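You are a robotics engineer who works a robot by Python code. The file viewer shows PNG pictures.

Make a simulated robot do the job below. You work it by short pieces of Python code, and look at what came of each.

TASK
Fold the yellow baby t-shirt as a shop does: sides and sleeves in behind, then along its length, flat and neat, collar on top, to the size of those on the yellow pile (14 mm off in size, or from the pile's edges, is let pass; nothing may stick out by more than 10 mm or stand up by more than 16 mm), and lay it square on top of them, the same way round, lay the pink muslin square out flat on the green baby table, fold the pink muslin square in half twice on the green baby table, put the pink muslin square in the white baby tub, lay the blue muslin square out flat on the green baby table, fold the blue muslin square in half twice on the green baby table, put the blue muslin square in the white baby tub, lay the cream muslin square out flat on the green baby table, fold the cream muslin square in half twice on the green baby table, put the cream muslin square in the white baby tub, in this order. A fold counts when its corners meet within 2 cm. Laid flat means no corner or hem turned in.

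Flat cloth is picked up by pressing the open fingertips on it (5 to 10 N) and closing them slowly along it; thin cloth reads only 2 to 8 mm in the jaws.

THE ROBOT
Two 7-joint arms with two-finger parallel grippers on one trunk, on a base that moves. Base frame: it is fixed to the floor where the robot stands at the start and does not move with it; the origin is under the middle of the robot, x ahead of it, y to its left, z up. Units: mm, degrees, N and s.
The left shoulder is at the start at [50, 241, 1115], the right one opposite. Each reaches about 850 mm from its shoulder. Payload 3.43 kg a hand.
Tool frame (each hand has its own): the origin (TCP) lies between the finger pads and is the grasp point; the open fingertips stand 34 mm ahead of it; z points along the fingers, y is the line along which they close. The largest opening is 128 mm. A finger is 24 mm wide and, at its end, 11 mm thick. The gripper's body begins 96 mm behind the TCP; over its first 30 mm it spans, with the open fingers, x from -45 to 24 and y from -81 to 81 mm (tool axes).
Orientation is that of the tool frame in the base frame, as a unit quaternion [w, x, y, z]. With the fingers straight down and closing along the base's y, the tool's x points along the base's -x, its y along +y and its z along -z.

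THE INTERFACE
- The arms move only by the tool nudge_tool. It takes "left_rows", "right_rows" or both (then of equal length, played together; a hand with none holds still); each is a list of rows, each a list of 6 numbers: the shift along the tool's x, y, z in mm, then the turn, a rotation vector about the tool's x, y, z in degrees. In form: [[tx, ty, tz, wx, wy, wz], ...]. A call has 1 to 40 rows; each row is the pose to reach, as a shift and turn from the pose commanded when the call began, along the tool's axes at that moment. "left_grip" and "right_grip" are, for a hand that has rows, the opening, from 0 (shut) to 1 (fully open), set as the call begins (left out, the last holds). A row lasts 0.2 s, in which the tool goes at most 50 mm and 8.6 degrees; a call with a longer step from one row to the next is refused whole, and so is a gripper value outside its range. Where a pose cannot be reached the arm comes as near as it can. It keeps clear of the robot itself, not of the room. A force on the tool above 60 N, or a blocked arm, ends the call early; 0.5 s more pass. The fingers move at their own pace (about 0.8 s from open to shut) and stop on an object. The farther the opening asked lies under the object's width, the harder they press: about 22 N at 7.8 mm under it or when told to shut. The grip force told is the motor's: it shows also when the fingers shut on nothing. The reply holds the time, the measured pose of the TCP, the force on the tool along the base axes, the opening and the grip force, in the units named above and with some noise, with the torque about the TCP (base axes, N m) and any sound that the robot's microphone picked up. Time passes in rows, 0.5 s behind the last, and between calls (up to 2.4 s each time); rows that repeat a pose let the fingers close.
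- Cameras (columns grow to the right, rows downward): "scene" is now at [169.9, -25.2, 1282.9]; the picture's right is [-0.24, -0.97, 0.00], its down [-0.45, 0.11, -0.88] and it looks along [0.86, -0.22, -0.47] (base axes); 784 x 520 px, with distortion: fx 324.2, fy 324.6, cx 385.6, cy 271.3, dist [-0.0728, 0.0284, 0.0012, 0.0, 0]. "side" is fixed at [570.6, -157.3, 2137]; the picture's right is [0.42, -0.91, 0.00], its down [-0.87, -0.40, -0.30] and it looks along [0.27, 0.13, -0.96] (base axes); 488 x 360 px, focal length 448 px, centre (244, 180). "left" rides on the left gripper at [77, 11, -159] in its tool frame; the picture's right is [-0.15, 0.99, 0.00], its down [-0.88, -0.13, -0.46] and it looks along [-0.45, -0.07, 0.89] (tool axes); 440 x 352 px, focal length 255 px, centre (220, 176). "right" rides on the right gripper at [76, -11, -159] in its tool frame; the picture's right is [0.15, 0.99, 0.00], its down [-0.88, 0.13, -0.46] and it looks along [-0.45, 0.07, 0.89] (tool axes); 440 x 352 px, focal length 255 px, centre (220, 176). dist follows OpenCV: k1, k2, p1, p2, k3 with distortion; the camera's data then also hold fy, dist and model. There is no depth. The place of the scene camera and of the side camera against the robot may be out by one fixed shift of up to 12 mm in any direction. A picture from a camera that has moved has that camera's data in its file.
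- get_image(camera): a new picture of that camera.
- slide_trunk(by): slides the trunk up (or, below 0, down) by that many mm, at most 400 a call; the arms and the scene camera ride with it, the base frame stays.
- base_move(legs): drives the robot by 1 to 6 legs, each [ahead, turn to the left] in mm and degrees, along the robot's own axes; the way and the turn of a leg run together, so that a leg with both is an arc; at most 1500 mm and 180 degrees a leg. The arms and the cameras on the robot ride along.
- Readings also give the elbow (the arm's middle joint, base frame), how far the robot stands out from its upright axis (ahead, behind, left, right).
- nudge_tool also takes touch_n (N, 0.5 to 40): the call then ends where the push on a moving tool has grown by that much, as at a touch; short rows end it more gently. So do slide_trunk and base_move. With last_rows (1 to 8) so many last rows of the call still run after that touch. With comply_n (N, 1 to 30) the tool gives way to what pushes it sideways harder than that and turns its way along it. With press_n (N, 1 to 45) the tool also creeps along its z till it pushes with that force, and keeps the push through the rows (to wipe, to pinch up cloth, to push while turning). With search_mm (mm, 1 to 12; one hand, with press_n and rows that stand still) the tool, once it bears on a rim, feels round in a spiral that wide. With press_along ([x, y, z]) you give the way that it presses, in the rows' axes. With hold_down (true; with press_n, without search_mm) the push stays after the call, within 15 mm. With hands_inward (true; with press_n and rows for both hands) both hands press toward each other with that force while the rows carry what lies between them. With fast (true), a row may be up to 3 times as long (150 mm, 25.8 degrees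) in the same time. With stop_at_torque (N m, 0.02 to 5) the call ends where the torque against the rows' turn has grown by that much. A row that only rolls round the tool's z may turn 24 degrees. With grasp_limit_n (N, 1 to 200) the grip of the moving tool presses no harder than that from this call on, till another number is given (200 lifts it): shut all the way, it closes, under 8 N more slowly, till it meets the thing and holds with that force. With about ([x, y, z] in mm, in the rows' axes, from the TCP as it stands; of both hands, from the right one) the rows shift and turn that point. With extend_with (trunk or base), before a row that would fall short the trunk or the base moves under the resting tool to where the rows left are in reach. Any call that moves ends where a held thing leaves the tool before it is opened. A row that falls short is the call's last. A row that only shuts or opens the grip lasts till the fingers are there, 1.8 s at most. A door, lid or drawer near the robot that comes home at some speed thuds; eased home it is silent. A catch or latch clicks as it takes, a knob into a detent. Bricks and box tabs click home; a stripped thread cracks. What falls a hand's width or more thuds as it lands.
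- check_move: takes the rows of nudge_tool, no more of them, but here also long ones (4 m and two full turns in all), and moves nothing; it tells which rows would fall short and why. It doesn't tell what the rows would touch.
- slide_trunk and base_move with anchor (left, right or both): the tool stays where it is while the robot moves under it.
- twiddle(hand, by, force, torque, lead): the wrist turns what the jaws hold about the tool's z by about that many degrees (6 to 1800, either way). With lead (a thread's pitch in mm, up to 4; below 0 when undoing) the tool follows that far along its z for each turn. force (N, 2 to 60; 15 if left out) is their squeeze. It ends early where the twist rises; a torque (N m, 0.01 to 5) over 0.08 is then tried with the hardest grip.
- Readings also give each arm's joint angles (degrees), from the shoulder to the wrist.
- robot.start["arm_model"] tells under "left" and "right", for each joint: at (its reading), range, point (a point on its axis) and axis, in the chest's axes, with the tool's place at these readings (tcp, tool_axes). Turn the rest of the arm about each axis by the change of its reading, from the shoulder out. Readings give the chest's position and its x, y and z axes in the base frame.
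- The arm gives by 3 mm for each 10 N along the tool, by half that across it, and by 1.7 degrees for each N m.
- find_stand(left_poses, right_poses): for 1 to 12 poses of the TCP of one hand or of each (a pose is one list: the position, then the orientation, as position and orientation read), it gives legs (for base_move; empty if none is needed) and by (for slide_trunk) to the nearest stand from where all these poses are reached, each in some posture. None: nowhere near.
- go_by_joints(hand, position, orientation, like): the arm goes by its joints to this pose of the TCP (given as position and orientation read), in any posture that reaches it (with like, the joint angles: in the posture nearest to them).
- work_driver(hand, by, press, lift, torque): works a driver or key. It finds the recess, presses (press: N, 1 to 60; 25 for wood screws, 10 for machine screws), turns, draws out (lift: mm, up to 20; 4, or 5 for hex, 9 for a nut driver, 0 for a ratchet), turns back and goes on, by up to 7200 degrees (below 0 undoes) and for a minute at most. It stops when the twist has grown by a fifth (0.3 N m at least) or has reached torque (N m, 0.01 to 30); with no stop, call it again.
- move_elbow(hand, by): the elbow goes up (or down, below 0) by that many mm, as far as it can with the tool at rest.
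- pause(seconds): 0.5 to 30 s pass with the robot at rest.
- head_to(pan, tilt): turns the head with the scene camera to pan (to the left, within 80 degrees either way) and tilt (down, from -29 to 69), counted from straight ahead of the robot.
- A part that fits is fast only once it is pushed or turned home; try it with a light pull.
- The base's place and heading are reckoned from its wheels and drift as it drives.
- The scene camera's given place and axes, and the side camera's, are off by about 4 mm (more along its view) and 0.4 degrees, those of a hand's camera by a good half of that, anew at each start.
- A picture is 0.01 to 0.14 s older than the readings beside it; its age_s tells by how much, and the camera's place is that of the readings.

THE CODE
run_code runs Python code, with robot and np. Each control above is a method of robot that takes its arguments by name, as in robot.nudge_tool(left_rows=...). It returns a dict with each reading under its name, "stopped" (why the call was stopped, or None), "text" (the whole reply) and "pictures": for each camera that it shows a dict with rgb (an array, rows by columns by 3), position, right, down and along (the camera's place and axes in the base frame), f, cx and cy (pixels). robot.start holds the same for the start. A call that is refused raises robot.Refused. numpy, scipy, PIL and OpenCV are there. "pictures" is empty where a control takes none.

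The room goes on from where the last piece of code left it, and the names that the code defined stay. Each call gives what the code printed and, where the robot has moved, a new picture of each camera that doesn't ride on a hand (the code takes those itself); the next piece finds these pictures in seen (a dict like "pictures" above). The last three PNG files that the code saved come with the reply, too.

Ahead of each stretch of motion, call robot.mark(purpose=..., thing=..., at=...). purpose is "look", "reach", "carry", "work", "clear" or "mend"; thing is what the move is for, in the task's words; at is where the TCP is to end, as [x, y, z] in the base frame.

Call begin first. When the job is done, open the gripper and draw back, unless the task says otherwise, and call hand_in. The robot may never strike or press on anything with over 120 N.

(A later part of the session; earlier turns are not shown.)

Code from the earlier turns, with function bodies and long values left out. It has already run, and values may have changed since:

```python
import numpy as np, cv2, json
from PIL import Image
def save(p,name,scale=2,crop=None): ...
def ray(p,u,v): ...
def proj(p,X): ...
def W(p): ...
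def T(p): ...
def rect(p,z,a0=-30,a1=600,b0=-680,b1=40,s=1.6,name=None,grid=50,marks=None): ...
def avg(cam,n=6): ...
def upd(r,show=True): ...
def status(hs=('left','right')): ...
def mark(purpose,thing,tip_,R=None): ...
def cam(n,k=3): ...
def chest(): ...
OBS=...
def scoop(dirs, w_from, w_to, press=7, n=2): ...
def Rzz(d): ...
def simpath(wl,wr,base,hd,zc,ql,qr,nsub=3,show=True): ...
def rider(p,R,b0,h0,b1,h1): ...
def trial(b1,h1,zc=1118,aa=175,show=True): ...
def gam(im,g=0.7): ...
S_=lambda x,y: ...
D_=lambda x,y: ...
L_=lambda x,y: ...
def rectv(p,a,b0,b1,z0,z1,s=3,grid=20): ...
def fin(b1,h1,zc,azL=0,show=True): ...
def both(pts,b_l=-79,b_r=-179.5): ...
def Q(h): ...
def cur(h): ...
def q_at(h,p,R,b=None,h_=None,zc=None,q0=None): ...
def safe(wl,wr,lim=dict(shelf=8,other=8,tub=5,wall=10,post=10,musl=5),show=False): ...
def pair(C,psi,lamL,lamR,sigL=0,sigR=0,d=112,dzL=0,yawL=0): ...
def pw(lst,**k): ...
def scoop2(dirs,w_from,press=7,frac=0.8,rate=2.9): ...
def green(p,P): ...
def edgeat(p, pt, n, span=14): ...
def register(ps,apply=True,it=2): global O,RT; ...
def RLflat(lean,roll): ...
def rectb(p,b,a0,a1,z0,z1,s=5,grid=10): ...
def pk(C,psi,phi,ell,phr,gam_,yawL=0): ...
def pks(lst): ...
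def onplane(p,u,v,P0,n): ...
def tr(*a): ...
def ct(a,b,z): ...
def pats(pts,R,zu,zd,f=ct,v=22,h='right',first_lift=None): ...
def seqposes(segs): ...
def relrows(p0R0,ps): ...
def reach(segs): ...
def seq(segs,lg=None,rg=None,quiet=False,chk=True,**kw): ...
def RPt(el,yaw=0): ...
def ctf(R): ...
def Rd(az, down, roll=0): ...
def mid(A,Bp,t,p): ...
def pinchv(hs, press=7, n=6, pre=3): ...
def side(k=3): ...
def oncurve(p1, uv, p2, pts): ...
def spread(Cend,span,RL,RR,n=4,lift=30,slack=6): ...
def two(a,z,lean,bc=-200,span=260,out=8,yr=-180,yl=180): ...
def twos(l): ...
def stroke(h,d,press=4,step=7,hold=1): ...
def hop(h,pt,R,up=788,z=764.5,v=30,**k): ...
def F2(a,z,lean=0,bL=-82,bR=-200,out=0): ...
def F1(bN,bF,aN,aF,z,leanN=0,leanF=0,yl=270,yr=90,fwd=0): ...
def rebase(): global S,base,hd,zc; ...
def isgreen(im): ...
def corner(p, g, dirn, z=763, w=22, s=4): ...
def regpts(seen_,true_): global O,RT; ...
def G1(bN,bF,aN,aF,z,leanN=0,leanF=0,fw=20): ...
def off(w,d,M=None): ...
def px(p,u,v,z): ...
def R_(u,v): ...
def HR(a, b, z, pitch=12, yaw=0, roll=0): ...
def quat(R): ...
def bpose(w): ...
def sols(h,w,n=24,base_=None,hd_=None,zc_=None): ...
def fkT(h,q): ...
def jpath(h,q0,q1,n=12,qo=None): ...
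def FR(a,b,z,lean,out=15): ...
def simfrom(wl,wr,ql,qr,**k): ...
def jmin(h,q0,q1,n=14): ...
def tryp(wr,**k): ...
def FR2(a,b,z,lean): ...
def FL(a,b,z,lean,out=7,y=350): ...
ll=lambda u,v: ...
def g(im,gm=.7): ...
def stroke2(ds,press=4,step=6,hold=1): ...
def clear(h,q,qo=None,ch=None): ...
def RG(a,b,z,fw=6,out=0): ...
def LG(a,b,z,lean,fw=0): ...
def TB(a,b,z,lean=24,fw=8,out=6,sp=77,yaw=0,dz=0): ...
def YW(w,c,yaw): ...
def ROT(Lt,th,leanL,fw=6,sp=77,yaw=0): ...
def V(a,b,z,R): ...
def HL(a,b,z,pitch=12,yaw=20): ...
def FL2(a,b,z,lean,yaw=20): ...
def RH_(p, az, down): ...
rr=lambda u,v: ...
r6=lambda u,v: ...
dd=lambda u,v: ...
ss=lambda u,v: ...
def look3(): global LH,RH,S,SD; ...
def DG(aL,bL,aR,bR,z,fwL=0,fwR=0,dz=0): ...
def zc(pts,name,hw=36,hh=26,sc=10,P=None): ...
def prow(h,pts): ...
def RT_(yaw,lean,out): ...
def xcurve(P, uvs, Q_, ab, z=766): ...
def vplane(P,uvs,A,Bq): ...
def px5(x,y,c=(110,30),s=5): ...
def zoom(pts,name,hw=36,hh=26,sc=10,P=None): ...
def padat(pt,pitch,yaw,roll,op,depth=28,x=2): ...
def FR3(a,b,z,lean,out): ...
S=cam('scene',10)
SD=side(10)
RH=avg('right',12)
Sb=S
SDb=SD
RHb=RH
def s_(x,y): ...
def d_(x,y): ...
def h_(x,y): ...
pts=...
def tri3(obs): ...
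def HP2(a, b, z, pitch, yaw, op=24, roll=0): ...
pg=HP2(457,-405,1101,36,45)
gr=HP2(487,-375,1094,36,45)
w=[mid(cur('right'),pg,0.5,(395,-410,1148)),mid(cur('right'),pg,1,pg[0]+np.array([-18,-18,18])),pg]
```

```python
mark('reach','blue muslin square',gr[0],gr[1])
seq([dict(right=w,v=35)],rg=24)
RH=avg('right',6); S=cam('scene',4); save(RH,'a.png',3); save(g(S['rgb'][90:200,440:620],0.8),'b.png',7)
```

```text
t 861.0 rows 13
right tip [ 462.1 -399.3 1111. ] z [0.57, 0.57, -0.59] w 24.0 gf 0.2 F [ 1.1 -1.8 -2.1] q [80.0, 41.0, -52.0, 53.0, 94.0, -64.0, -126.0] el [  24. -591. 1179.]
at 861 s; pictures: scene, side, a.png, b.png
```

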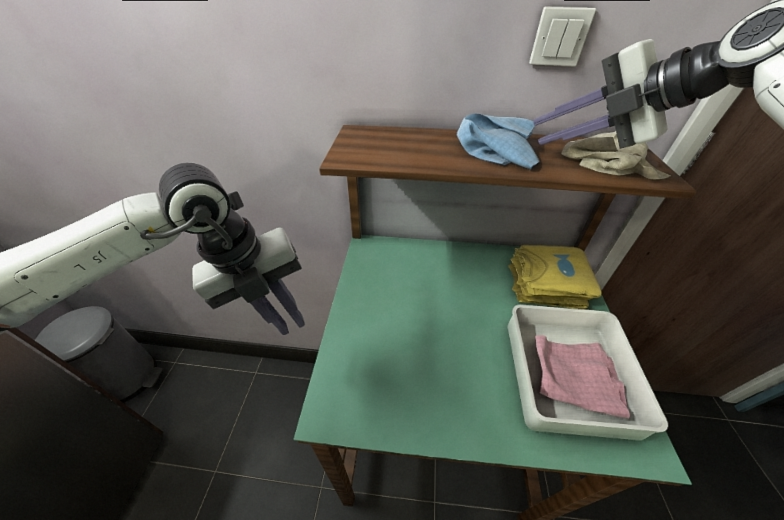

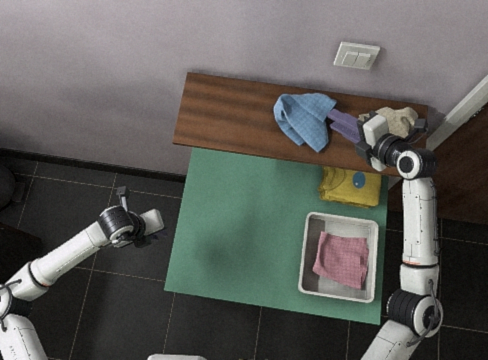

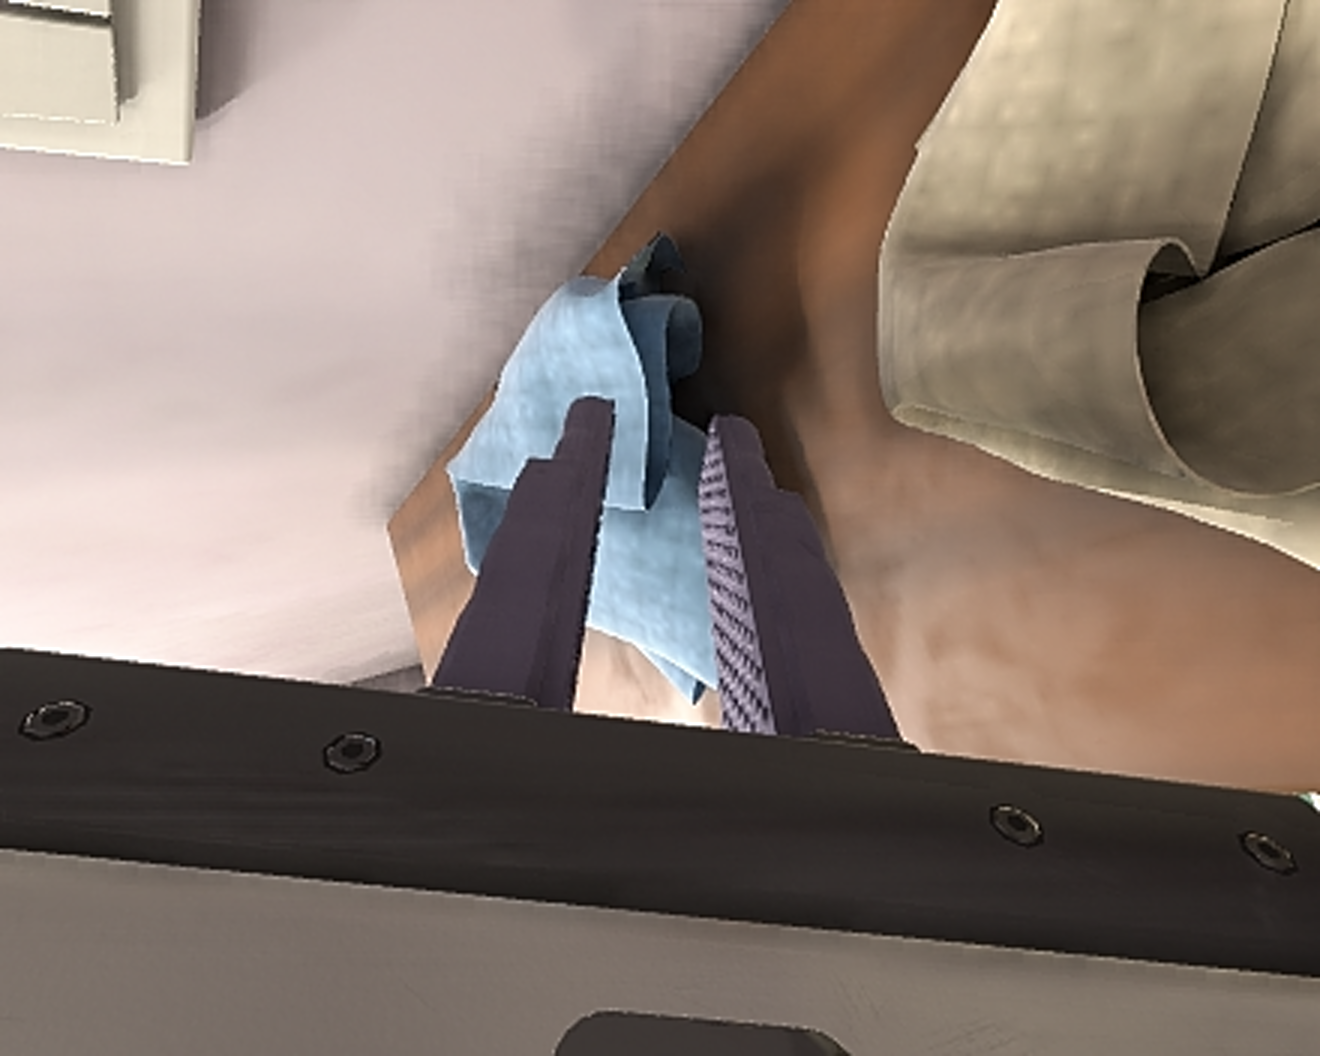

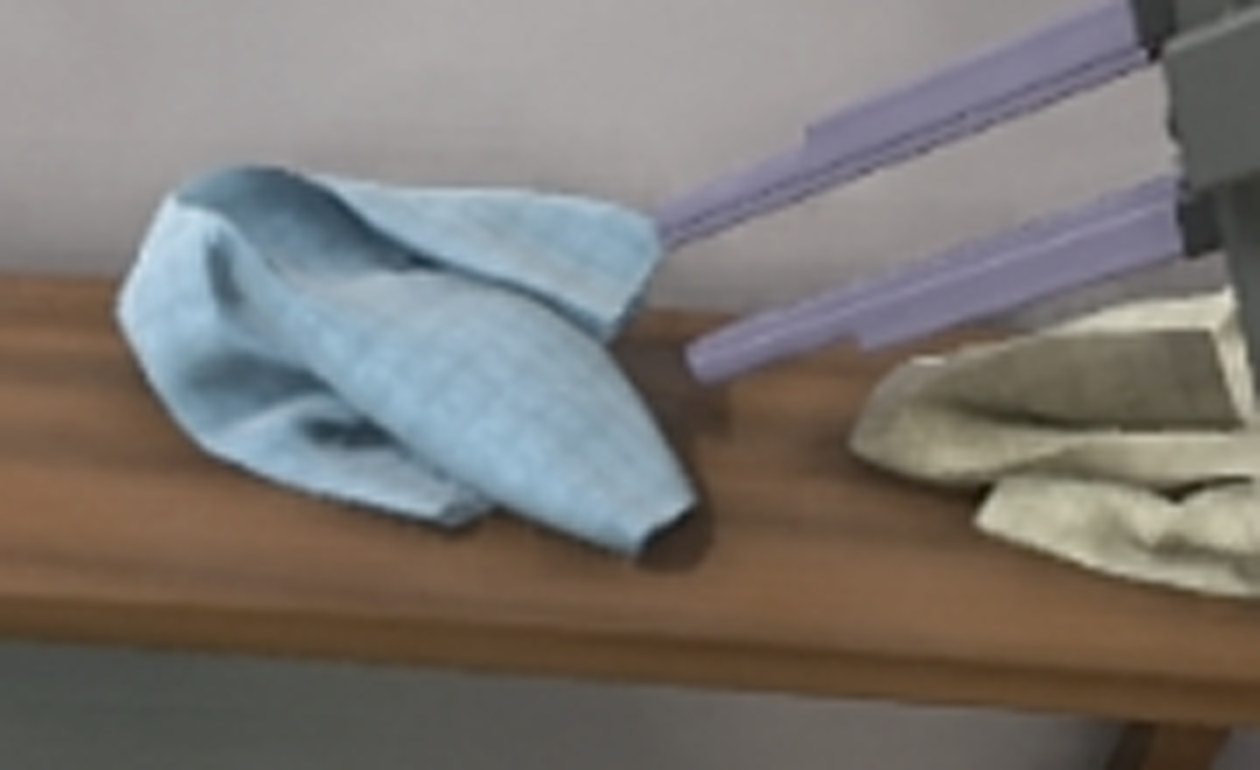

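```python
RH=avg('right',16); RHc=RH
save(g(RH['rgb'][68:188,170:260],0.5),'a.png',10)
save(g(RH['rgb'][70:135,190:245],0.4),'b.png',18)
save(g(RH['rgb'][130:245,140:260],0.7),'c.png',9)
```

```text
at 861 s; pictures: a.png, b.png, c.png
```

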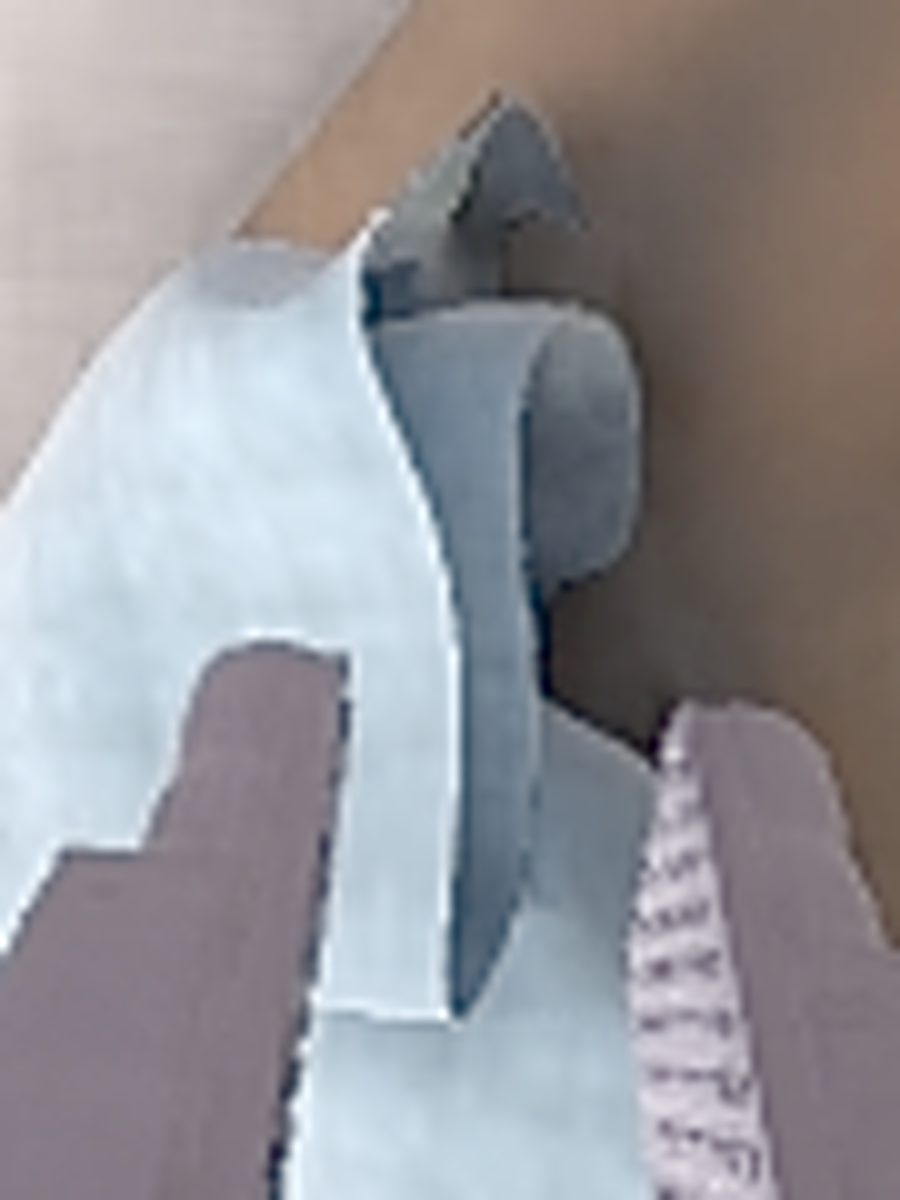

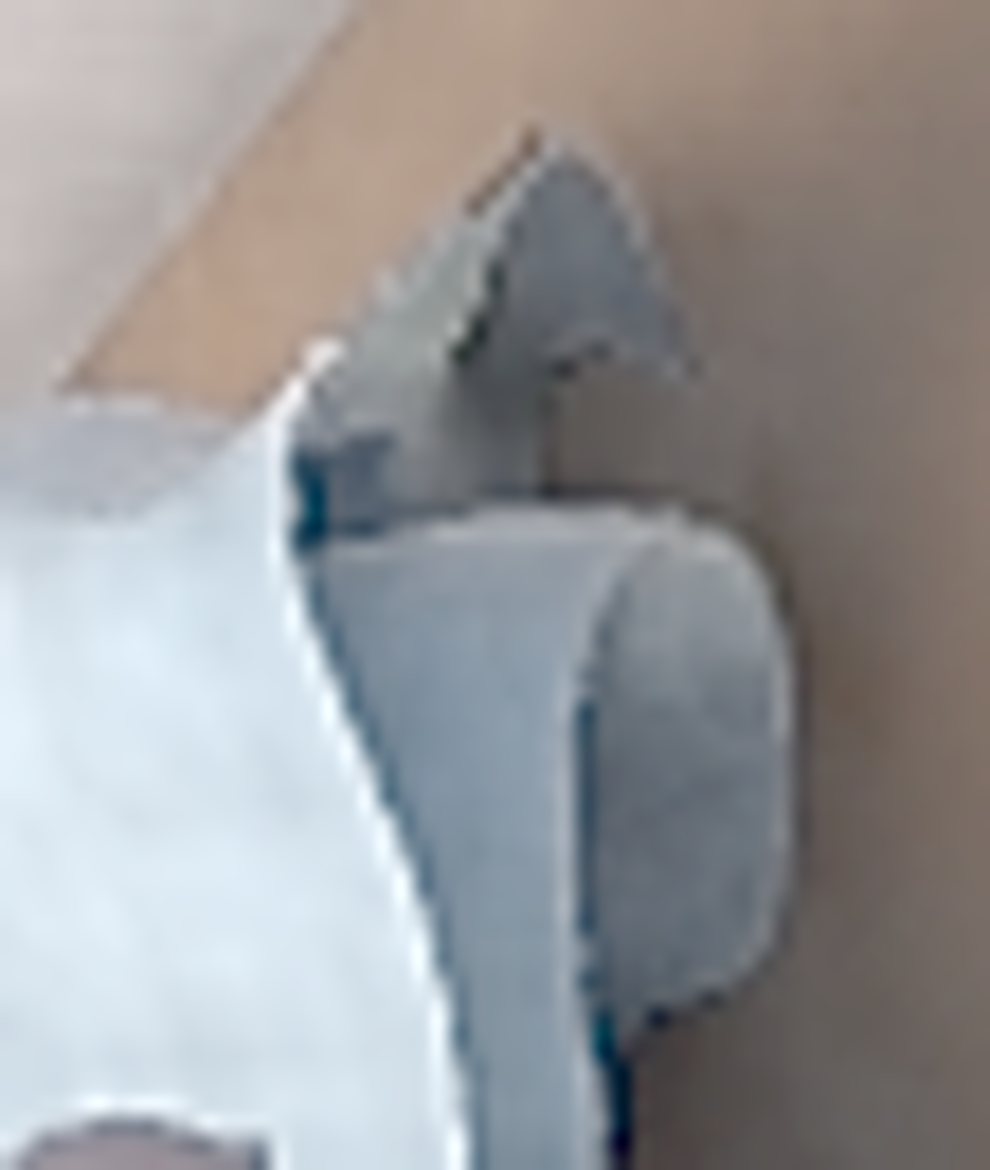

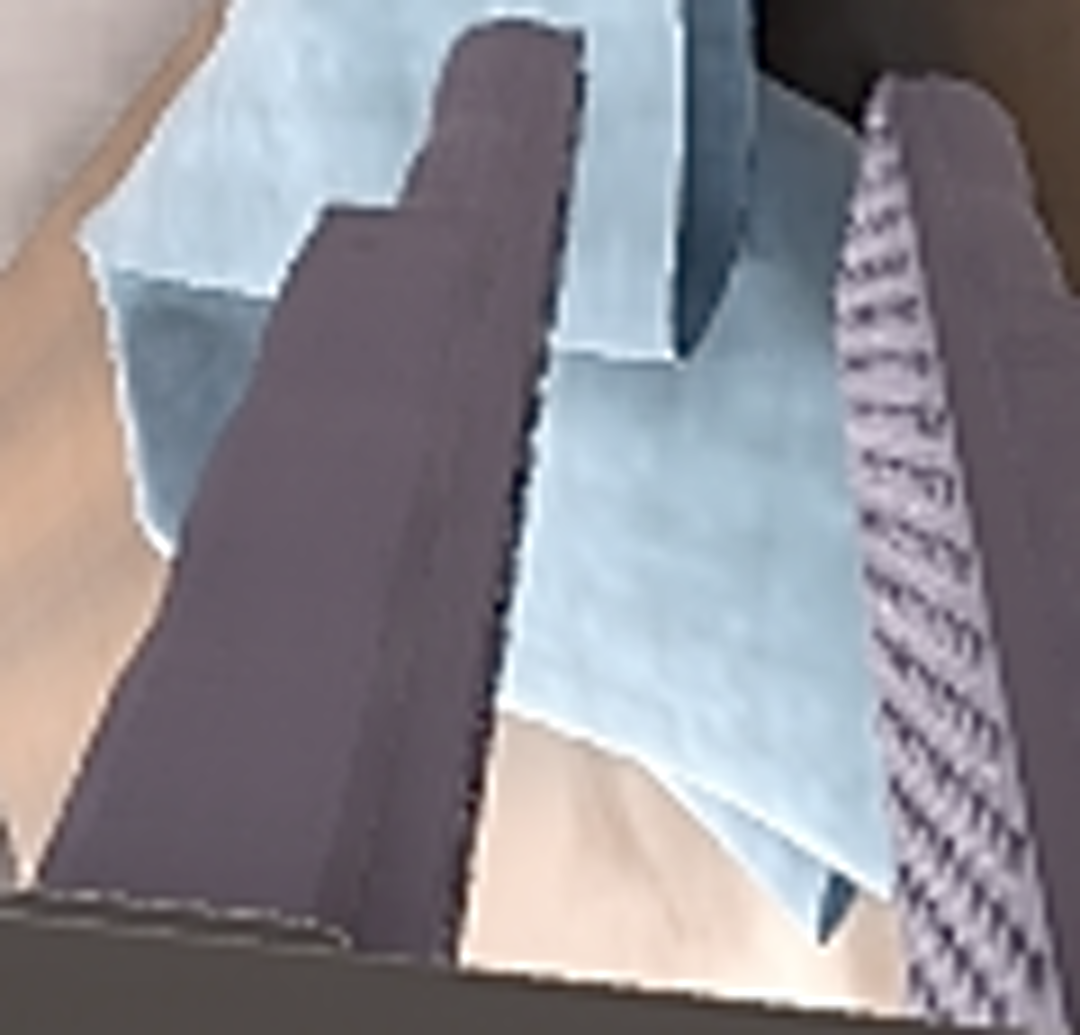

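```python
im=cv2.resize(g(RHc['rgb'][68:188,170:260],0.5),None,fx=10,fy=10,interpolation=cv2.INTER_CUBIC).copy()
def pp(X,P=RHc,o=(170,68),s=10):
    uv=proj(P,W(np.array(X,float)))[0]; return (int((uv[0]-o[0]+0.5)*s),int((uv[1]-o[1]+0.5)*s))
F=np.array([517.7,-406,1110.8])
for d,c in [((0,0,-35),(255,0,0)),((13,27,0),(0,255,0)),((27,-13,0),(0,0,255)),((13,27,-30),(255,255,0))]:
    cv2.line(im,pp(F),pp(F+np.array(d)),c,2)
for X in [(460,-377.5,1100.4),(509.9,-402,1093.5)]: cv2.circle(im,pp(X),6,(255,0,255),2)
Image.fromarray(im).save('a.png')
SD=side(12); save(g(SD['rgb'][85:125,305:345],0.7),'b.png',22)
save(g(RHb['rgb'][0:60,230:300],0.6),'c.png',16)
print(T(RHc['position']))
```

```text
[ 410.9 -559.2 1235.4]
at 861 s; pictures: a.png, b.png, c.png
```

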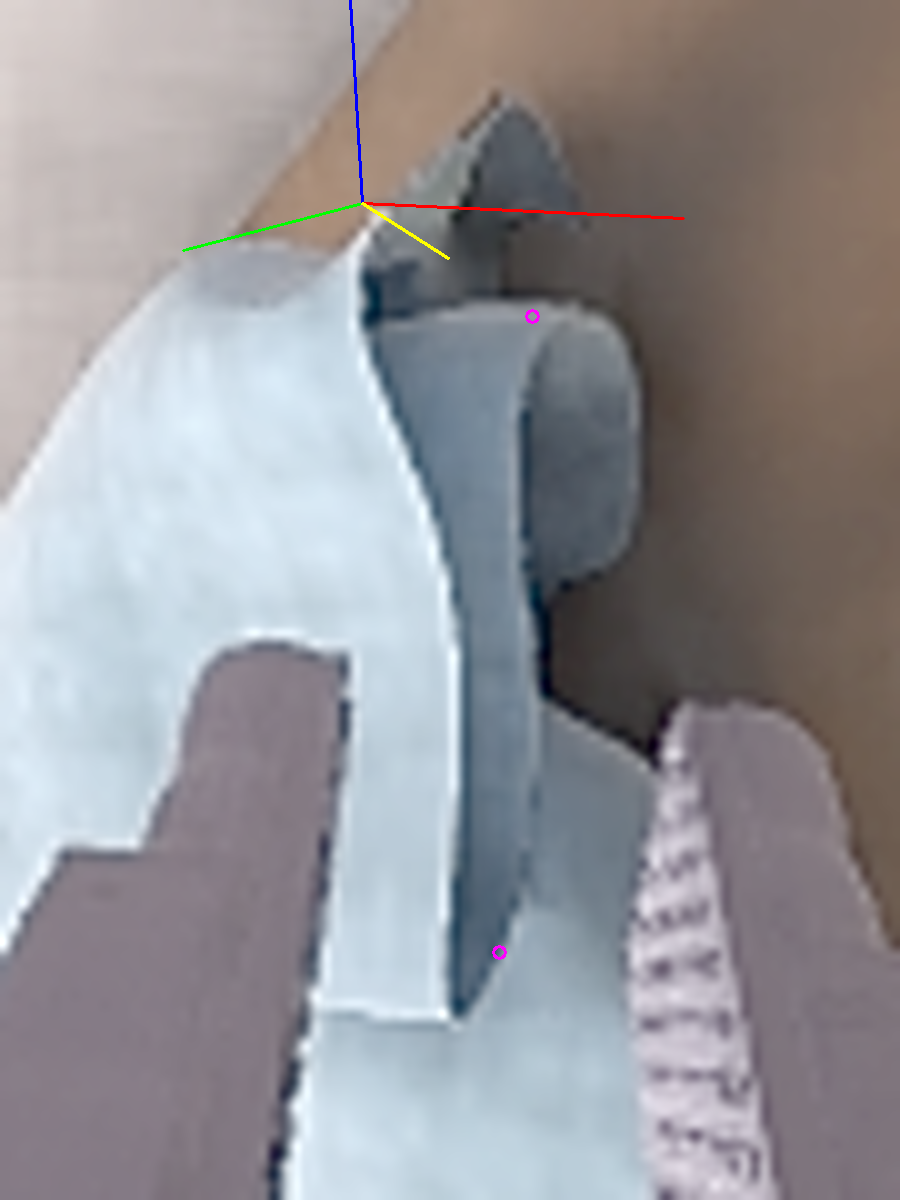

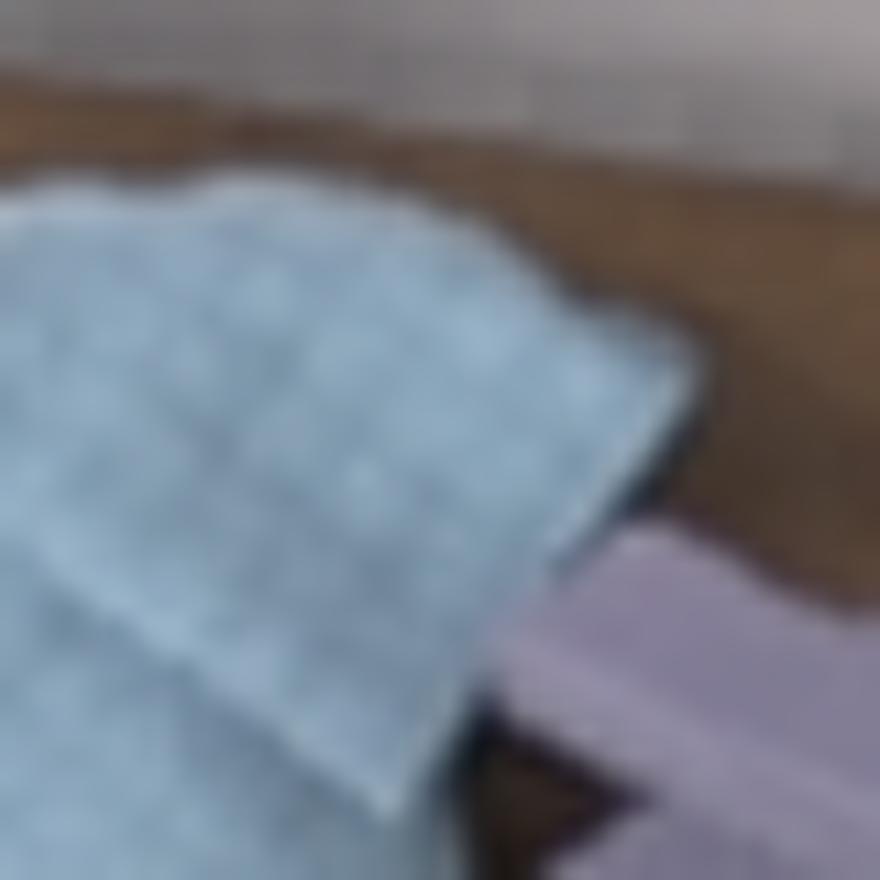

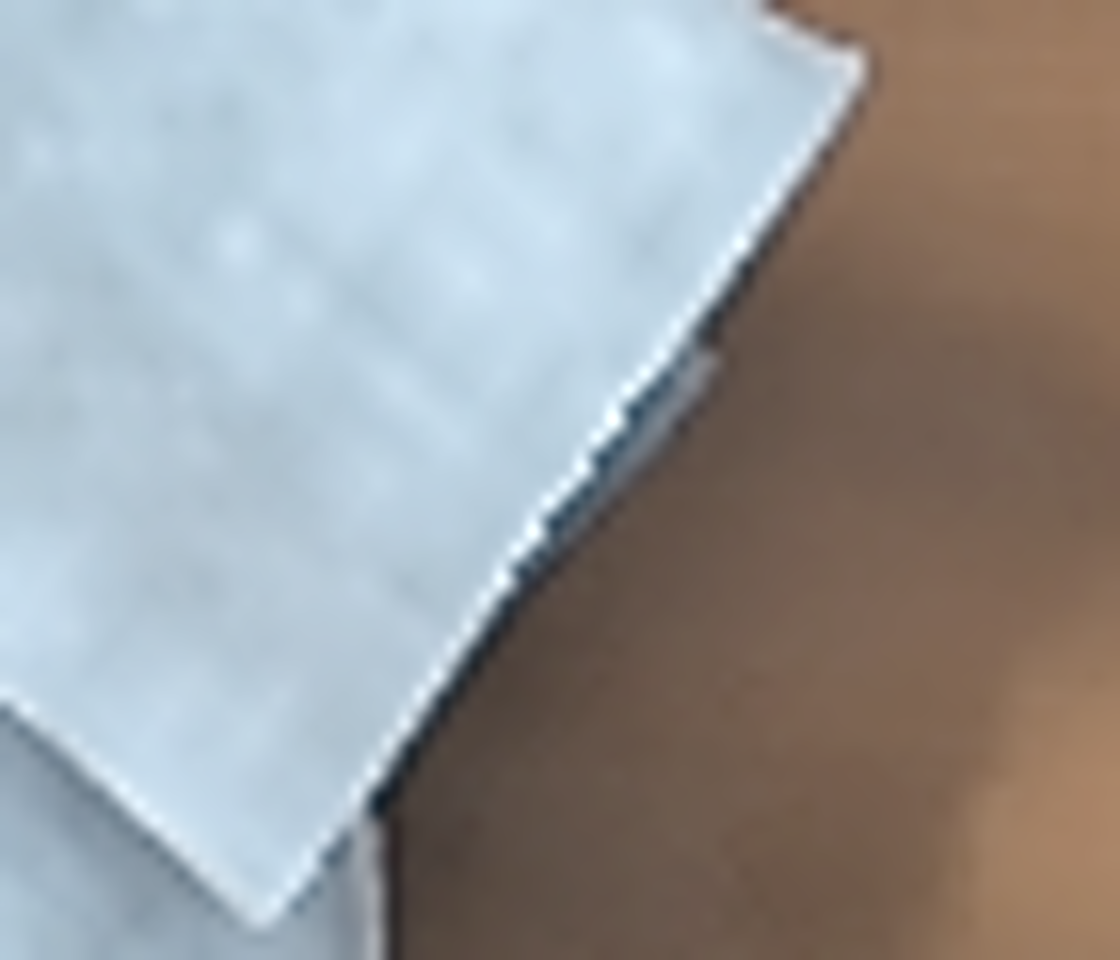

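```python
def c_(x,y): return (170+x/10-0.5,68+y/10-0.5)
def b_(x,y): return (230+x/16-0.5,y/16-0.5)
print('corner',tri3([(RHc,c_(380,212)),(RHb,b_(868,55))]),tri3([(RHc,c_(380,212)),(RHb,b_(868,55)),(Sb,s_(962,230))]))
print('near tip',tri3([(RHc,c_(455,1020)),(RHb,b_(258,935))]))
print('loop',tri3([(RHc,c_(560,318)),(RHb,b_(718,355))]))
def k_(x,y): return (300+x/7-0.5,20+y/7-0.5)
print('cream tube far',tri3([(RHc,(1150/3,255/3)),(RHb,k_(690,500))]))
print('cream tube near',tri3([(RHc,(1175/3,455/3)),(RHb,k_(640,735))]))
print('cream left bulge',tri3([(RHc,(890/3,410/3)),(RHb,k_(65,440))]))
S=cam('scene',8); save(g(Sb['rgb'][115:195,550:680],0.8),'a.png',10)
rect(SDb,1085,350,560,-660,-430,4,name='b.png',grid=20)
```

```text
corner (array([ 517.7, -405.9, 1109.9]), [0.9, 0.9]) (array([ 517.4, -406.2, 1110.4]), [1.0, 0.9, 0.4])
near tip (array([ 455.7, -375.1, 1106.2]), [0.7, 0.7])
loop (array([ 510.4, -402.5, 1091.8]), [1.3, 1.3])
cream tube far (array([ 441.5, -522.3, 1117.5]), [0.4, 0.4])
cream tube near (array([ 411.7, -516.3, 1116.3]), [4.4, 4.4])
cream left bulge (array([ 452.8, -449. , 1082.4]), [2.8, 2.8])
at 861 s; pictures: a.png, b.png
```

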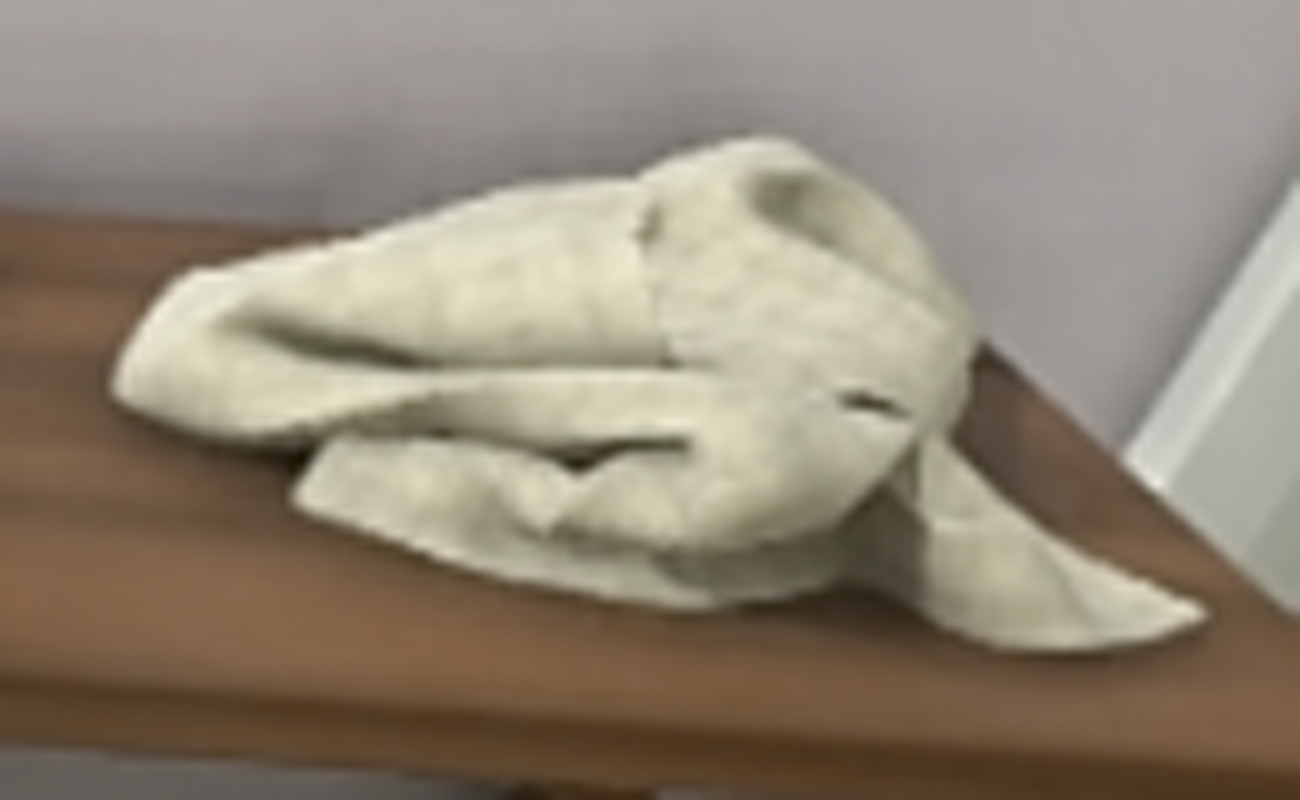

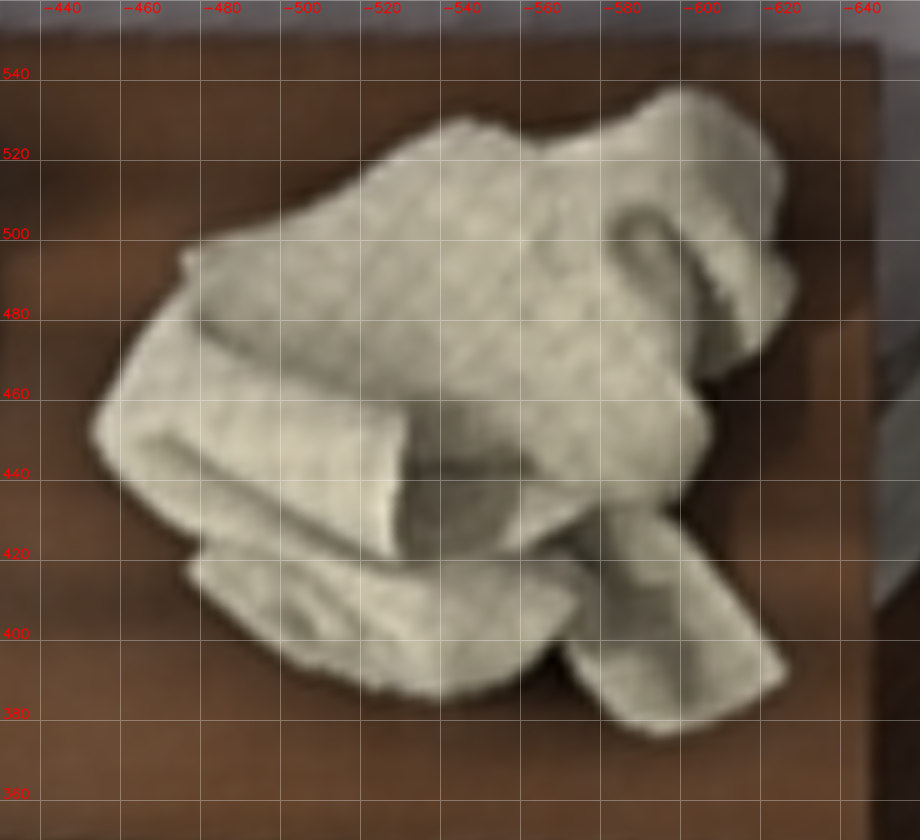

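```python
Hh=np.array([508.5,-401.5,1110.]); yaw=55; pit=44
Rg=HR(0,0,0,pit,yaw)[1]; zt=Rg[:,2]; up=Rg[:,1]*np.sign(Rg[2,1])
lp=Hh+18*zt-5*up
gr=HP2(*lp,pit,yaw); pg=HP2(*(lp-27*zt),pit,yaw)
print(lp,gr[0],pg[0])
w=[mid(cur('right'),pg,0.6,(487,-404,1123)),pg]
print(reach([dict(right=w+[gr],v=20)]))
safe(None,w+[gr],lim=dict(shelf=5,other=8,wall=5),show=True)
mark('reach','blue muslin square',gr[0],gr[1])
seq([dict(right=w,v=22)])
RH=avg('right',6); S=cam('scene',4); save(RH,'a.png',3); save(g(S['rgb'][90:200,440:620],0.8),'b.png',7)
```

```text
[ 513.9 -393.7 1093.9] [ 518.7 -386.9 1102.5] [ 507.6 -402.8 1121.3]
(7, 'right hand would fall short: row 3, 4, 5, 6, 7 (row 3: the arm is stretched; short by 10.0 mm and 2.0 degrees; no clear posture reaches the last pose from here; it does with the base 100.0 mm ahead and 0.0 to the left; it does with the tool turned by [16.0, -21.0, -15.0] degrees about the base axes; with extend_with the robot looks for a place from which the rows are in reach)')
0 0.0 e 0.0 0.0 [ 77  45 -83 102 -98  78  81] [  78   39  -46   53   89  -67 -126] [23, 0, 293, 126, 76, 308, 263, 469]
0 1.0 e 0.0 4.7 [ 84  45 -92 102 -94  73  81] [  96   21  -39    8   81  -76 -152] [35, 0, 332, 126, 53, 308, 276, 450]
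1 0.33 e 0.0 13.1 [ 84  45 -92 102 -94  73  81] [  96   21  -40    8   80  -75 -153] [34, 0, 332, 126, 51, 308, 275, 448]
1 0.67 e 0.0 21.4 [ 84  45 -92 102 -94  73  81] [  96   20  -40    8   80  -74 -153] [33, 0, 332, 126, 49, 308, 274, 447]
1 1.0 e 0.0 29.8 [ 84  45 -92 102 -94  73  81] [  96   20  -40    8   80  -74 -153] [32, 0, 333, 126, 46, 308, 273, 445]
2 0.33 e 0.0 30.9 [ 84  45 -92 102 -94  73  81] [  95   19  -41    8   80  -73 -153] [26, 0, 330, 126, 43, 308, 267, 442]
2 0.67 e 0.0 32.1 [ 84  45 -92 102 -94  73  81] [  95   19  -42    8   81  -72 -153] [19, 0, 326, 126, 41, 308, 262, 439]
2 1.0 e 0.0 33.4 [ 84  45 -92 102 -94  73  81] [  94   18  -42    8   82  -70 -153] [13, 0, 322, 126, 38, 308, 256, 435]
{'shelf': 13.0, 'musl': 0.0, 'tub': 293.0, 'table': 126.0, 'wall': 38.0, 'post': 308.0, 'pile': 256.0, 'other': 435.0}
5 right hand would fall short: row 3, 4, 5 (row 3: the arm is stretched; short by 11.0 mm and 3.0 degrees; no clear posture reaches the last pose from here; it does with the base 100.0 mm ahead and 0.0 to the left; it does with the tool turned by [16.0, -21.0, -15.0] degrees about the base axes; with extend_with the robot looks for a place from which the rows are in reach)
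Traceback (most recent call last):
  File "code399", line 10, in <module>
    seq([dict(right=w,v=22)])
    ~~~^^^^^^^^^^^^^^^^^^^^^^
  File "code170", line 30, in seq
    if 'every row is in reach' not in t: print(N,t); raise Short('reach')
                                                     ^^^^^^^^^^^^^^^^^^^^
Short: reach
at 861 s; pictures: scene, side
```

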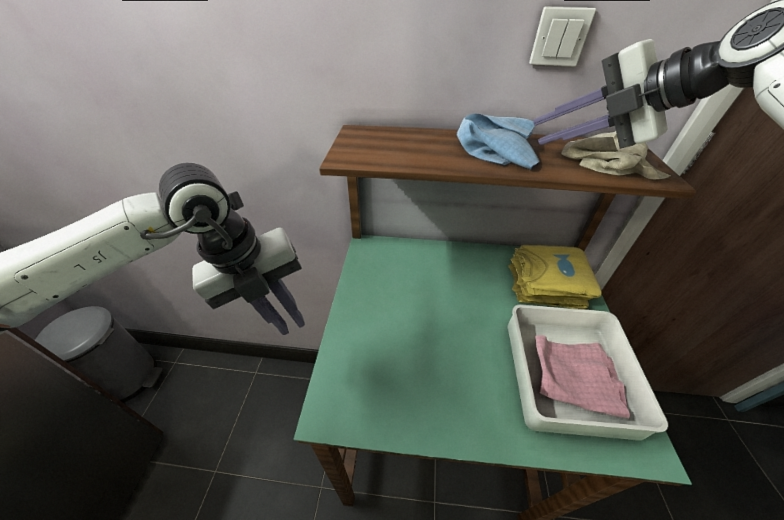

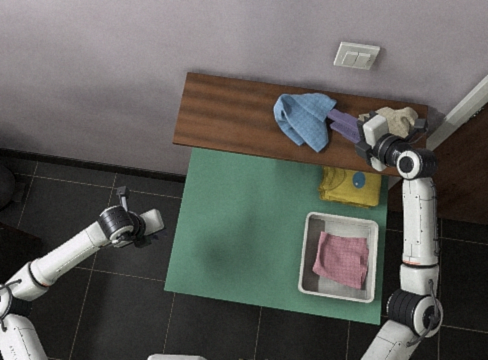

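```python
r=upd(robot.base_move(legs=[[58,0]],anchor='right')); print(r['stopped'])
rebase(); status()
RH=avg('right',6); save(RH,'a.png',3)
print(proj(RH,W(np.array([517.5,-406,1110.2])))[0], c_(380,212))
```

```text
None
n 20 shift [0.1 0.6] deg -0.04 res 0.2
n 20 shift [ 0.  -0.1] deg 0.0 res 0.19
[-254.9 -186.6] 6.1 1208.4
left tip [207.4  17.2 888.5] z [0.11, -0.17, -0.98] w 17.6 gf 0.1 F [-1.4 -0.4  2.4] q [64.0, 42.0, -66.0, 102.0, -106.0, 88.0, 79.0] el [ -31.  275. 1108.]
right tip [ 463.  -398.7 1110.6] z [0.57, 0.57, -0.59] w 24.0 gf 0.0 F [-0.1 -2.3 -1.1] q [73.0, 53.0, -50.0, 75.0, 94.0, -62.0, -115.0] el [  40. -636. 1163.]
[206.8  88.5] (207.5, 88.7)
at 863 s; pictures: scene, side, a.png
```

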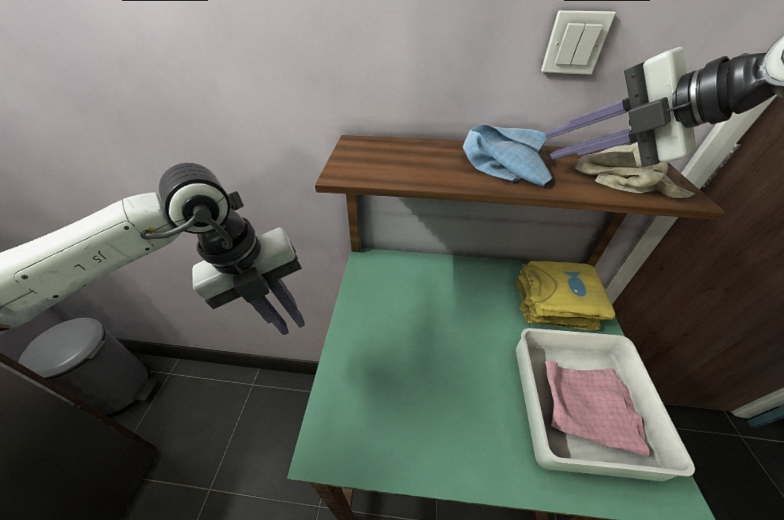

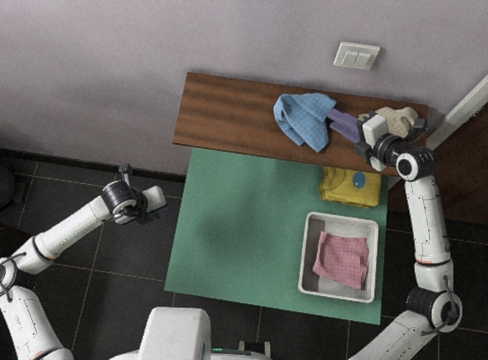

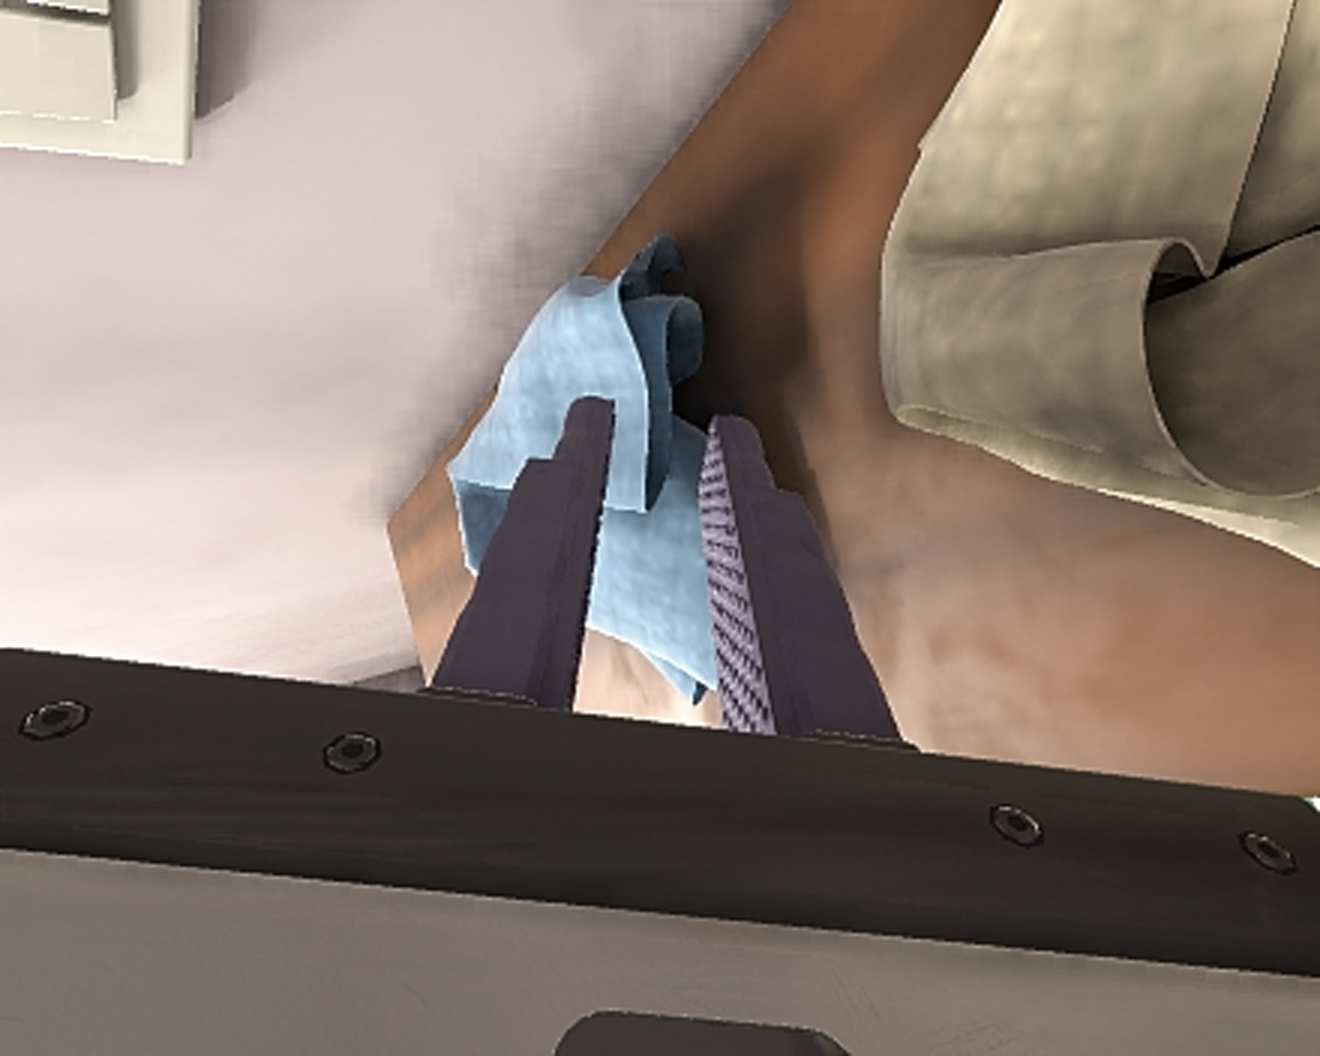

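```python
w=[mid(cur('right'),pg,0.6,(487,-404,1123)),pg]
print(reach([dict(right=w+[gr],v=20)]))
safe(None,w+[gr],lim=dict(shelf=5,other=8,wall=5))
seq([dict(right=w,v=22)])
RH=avg('right',8); S=cam('scene',4); save(g(RH['rgb'][70:200,150:300],0.6),'a.png',8); save(g(S['rgb'][90:200,460:640],0.8),'b.png',7)
```

```text
(7, 'every row is in reach')
{'shelf': 16.0, 'musl': 0.0, 'tub': 277.0, 'table': 127.0, 'wall': 18.0, 'post': 255.0, 'pile': 258.0, 'other': 445.0}
t 864.3 rows 5
right tip [ 506.4 -402.6 1121.3] z [0.41, 0.59, -0.69] w 24.0 gf 0.0 F [ 0.6 -2.2 -1.6] q [91.0, 31.0, -53.0, 29.0, 94.0, -80.0, -143.0] el [ 106. -539. 1225.]
at 864 s; pictures: scene, side, a.png, b.png
```

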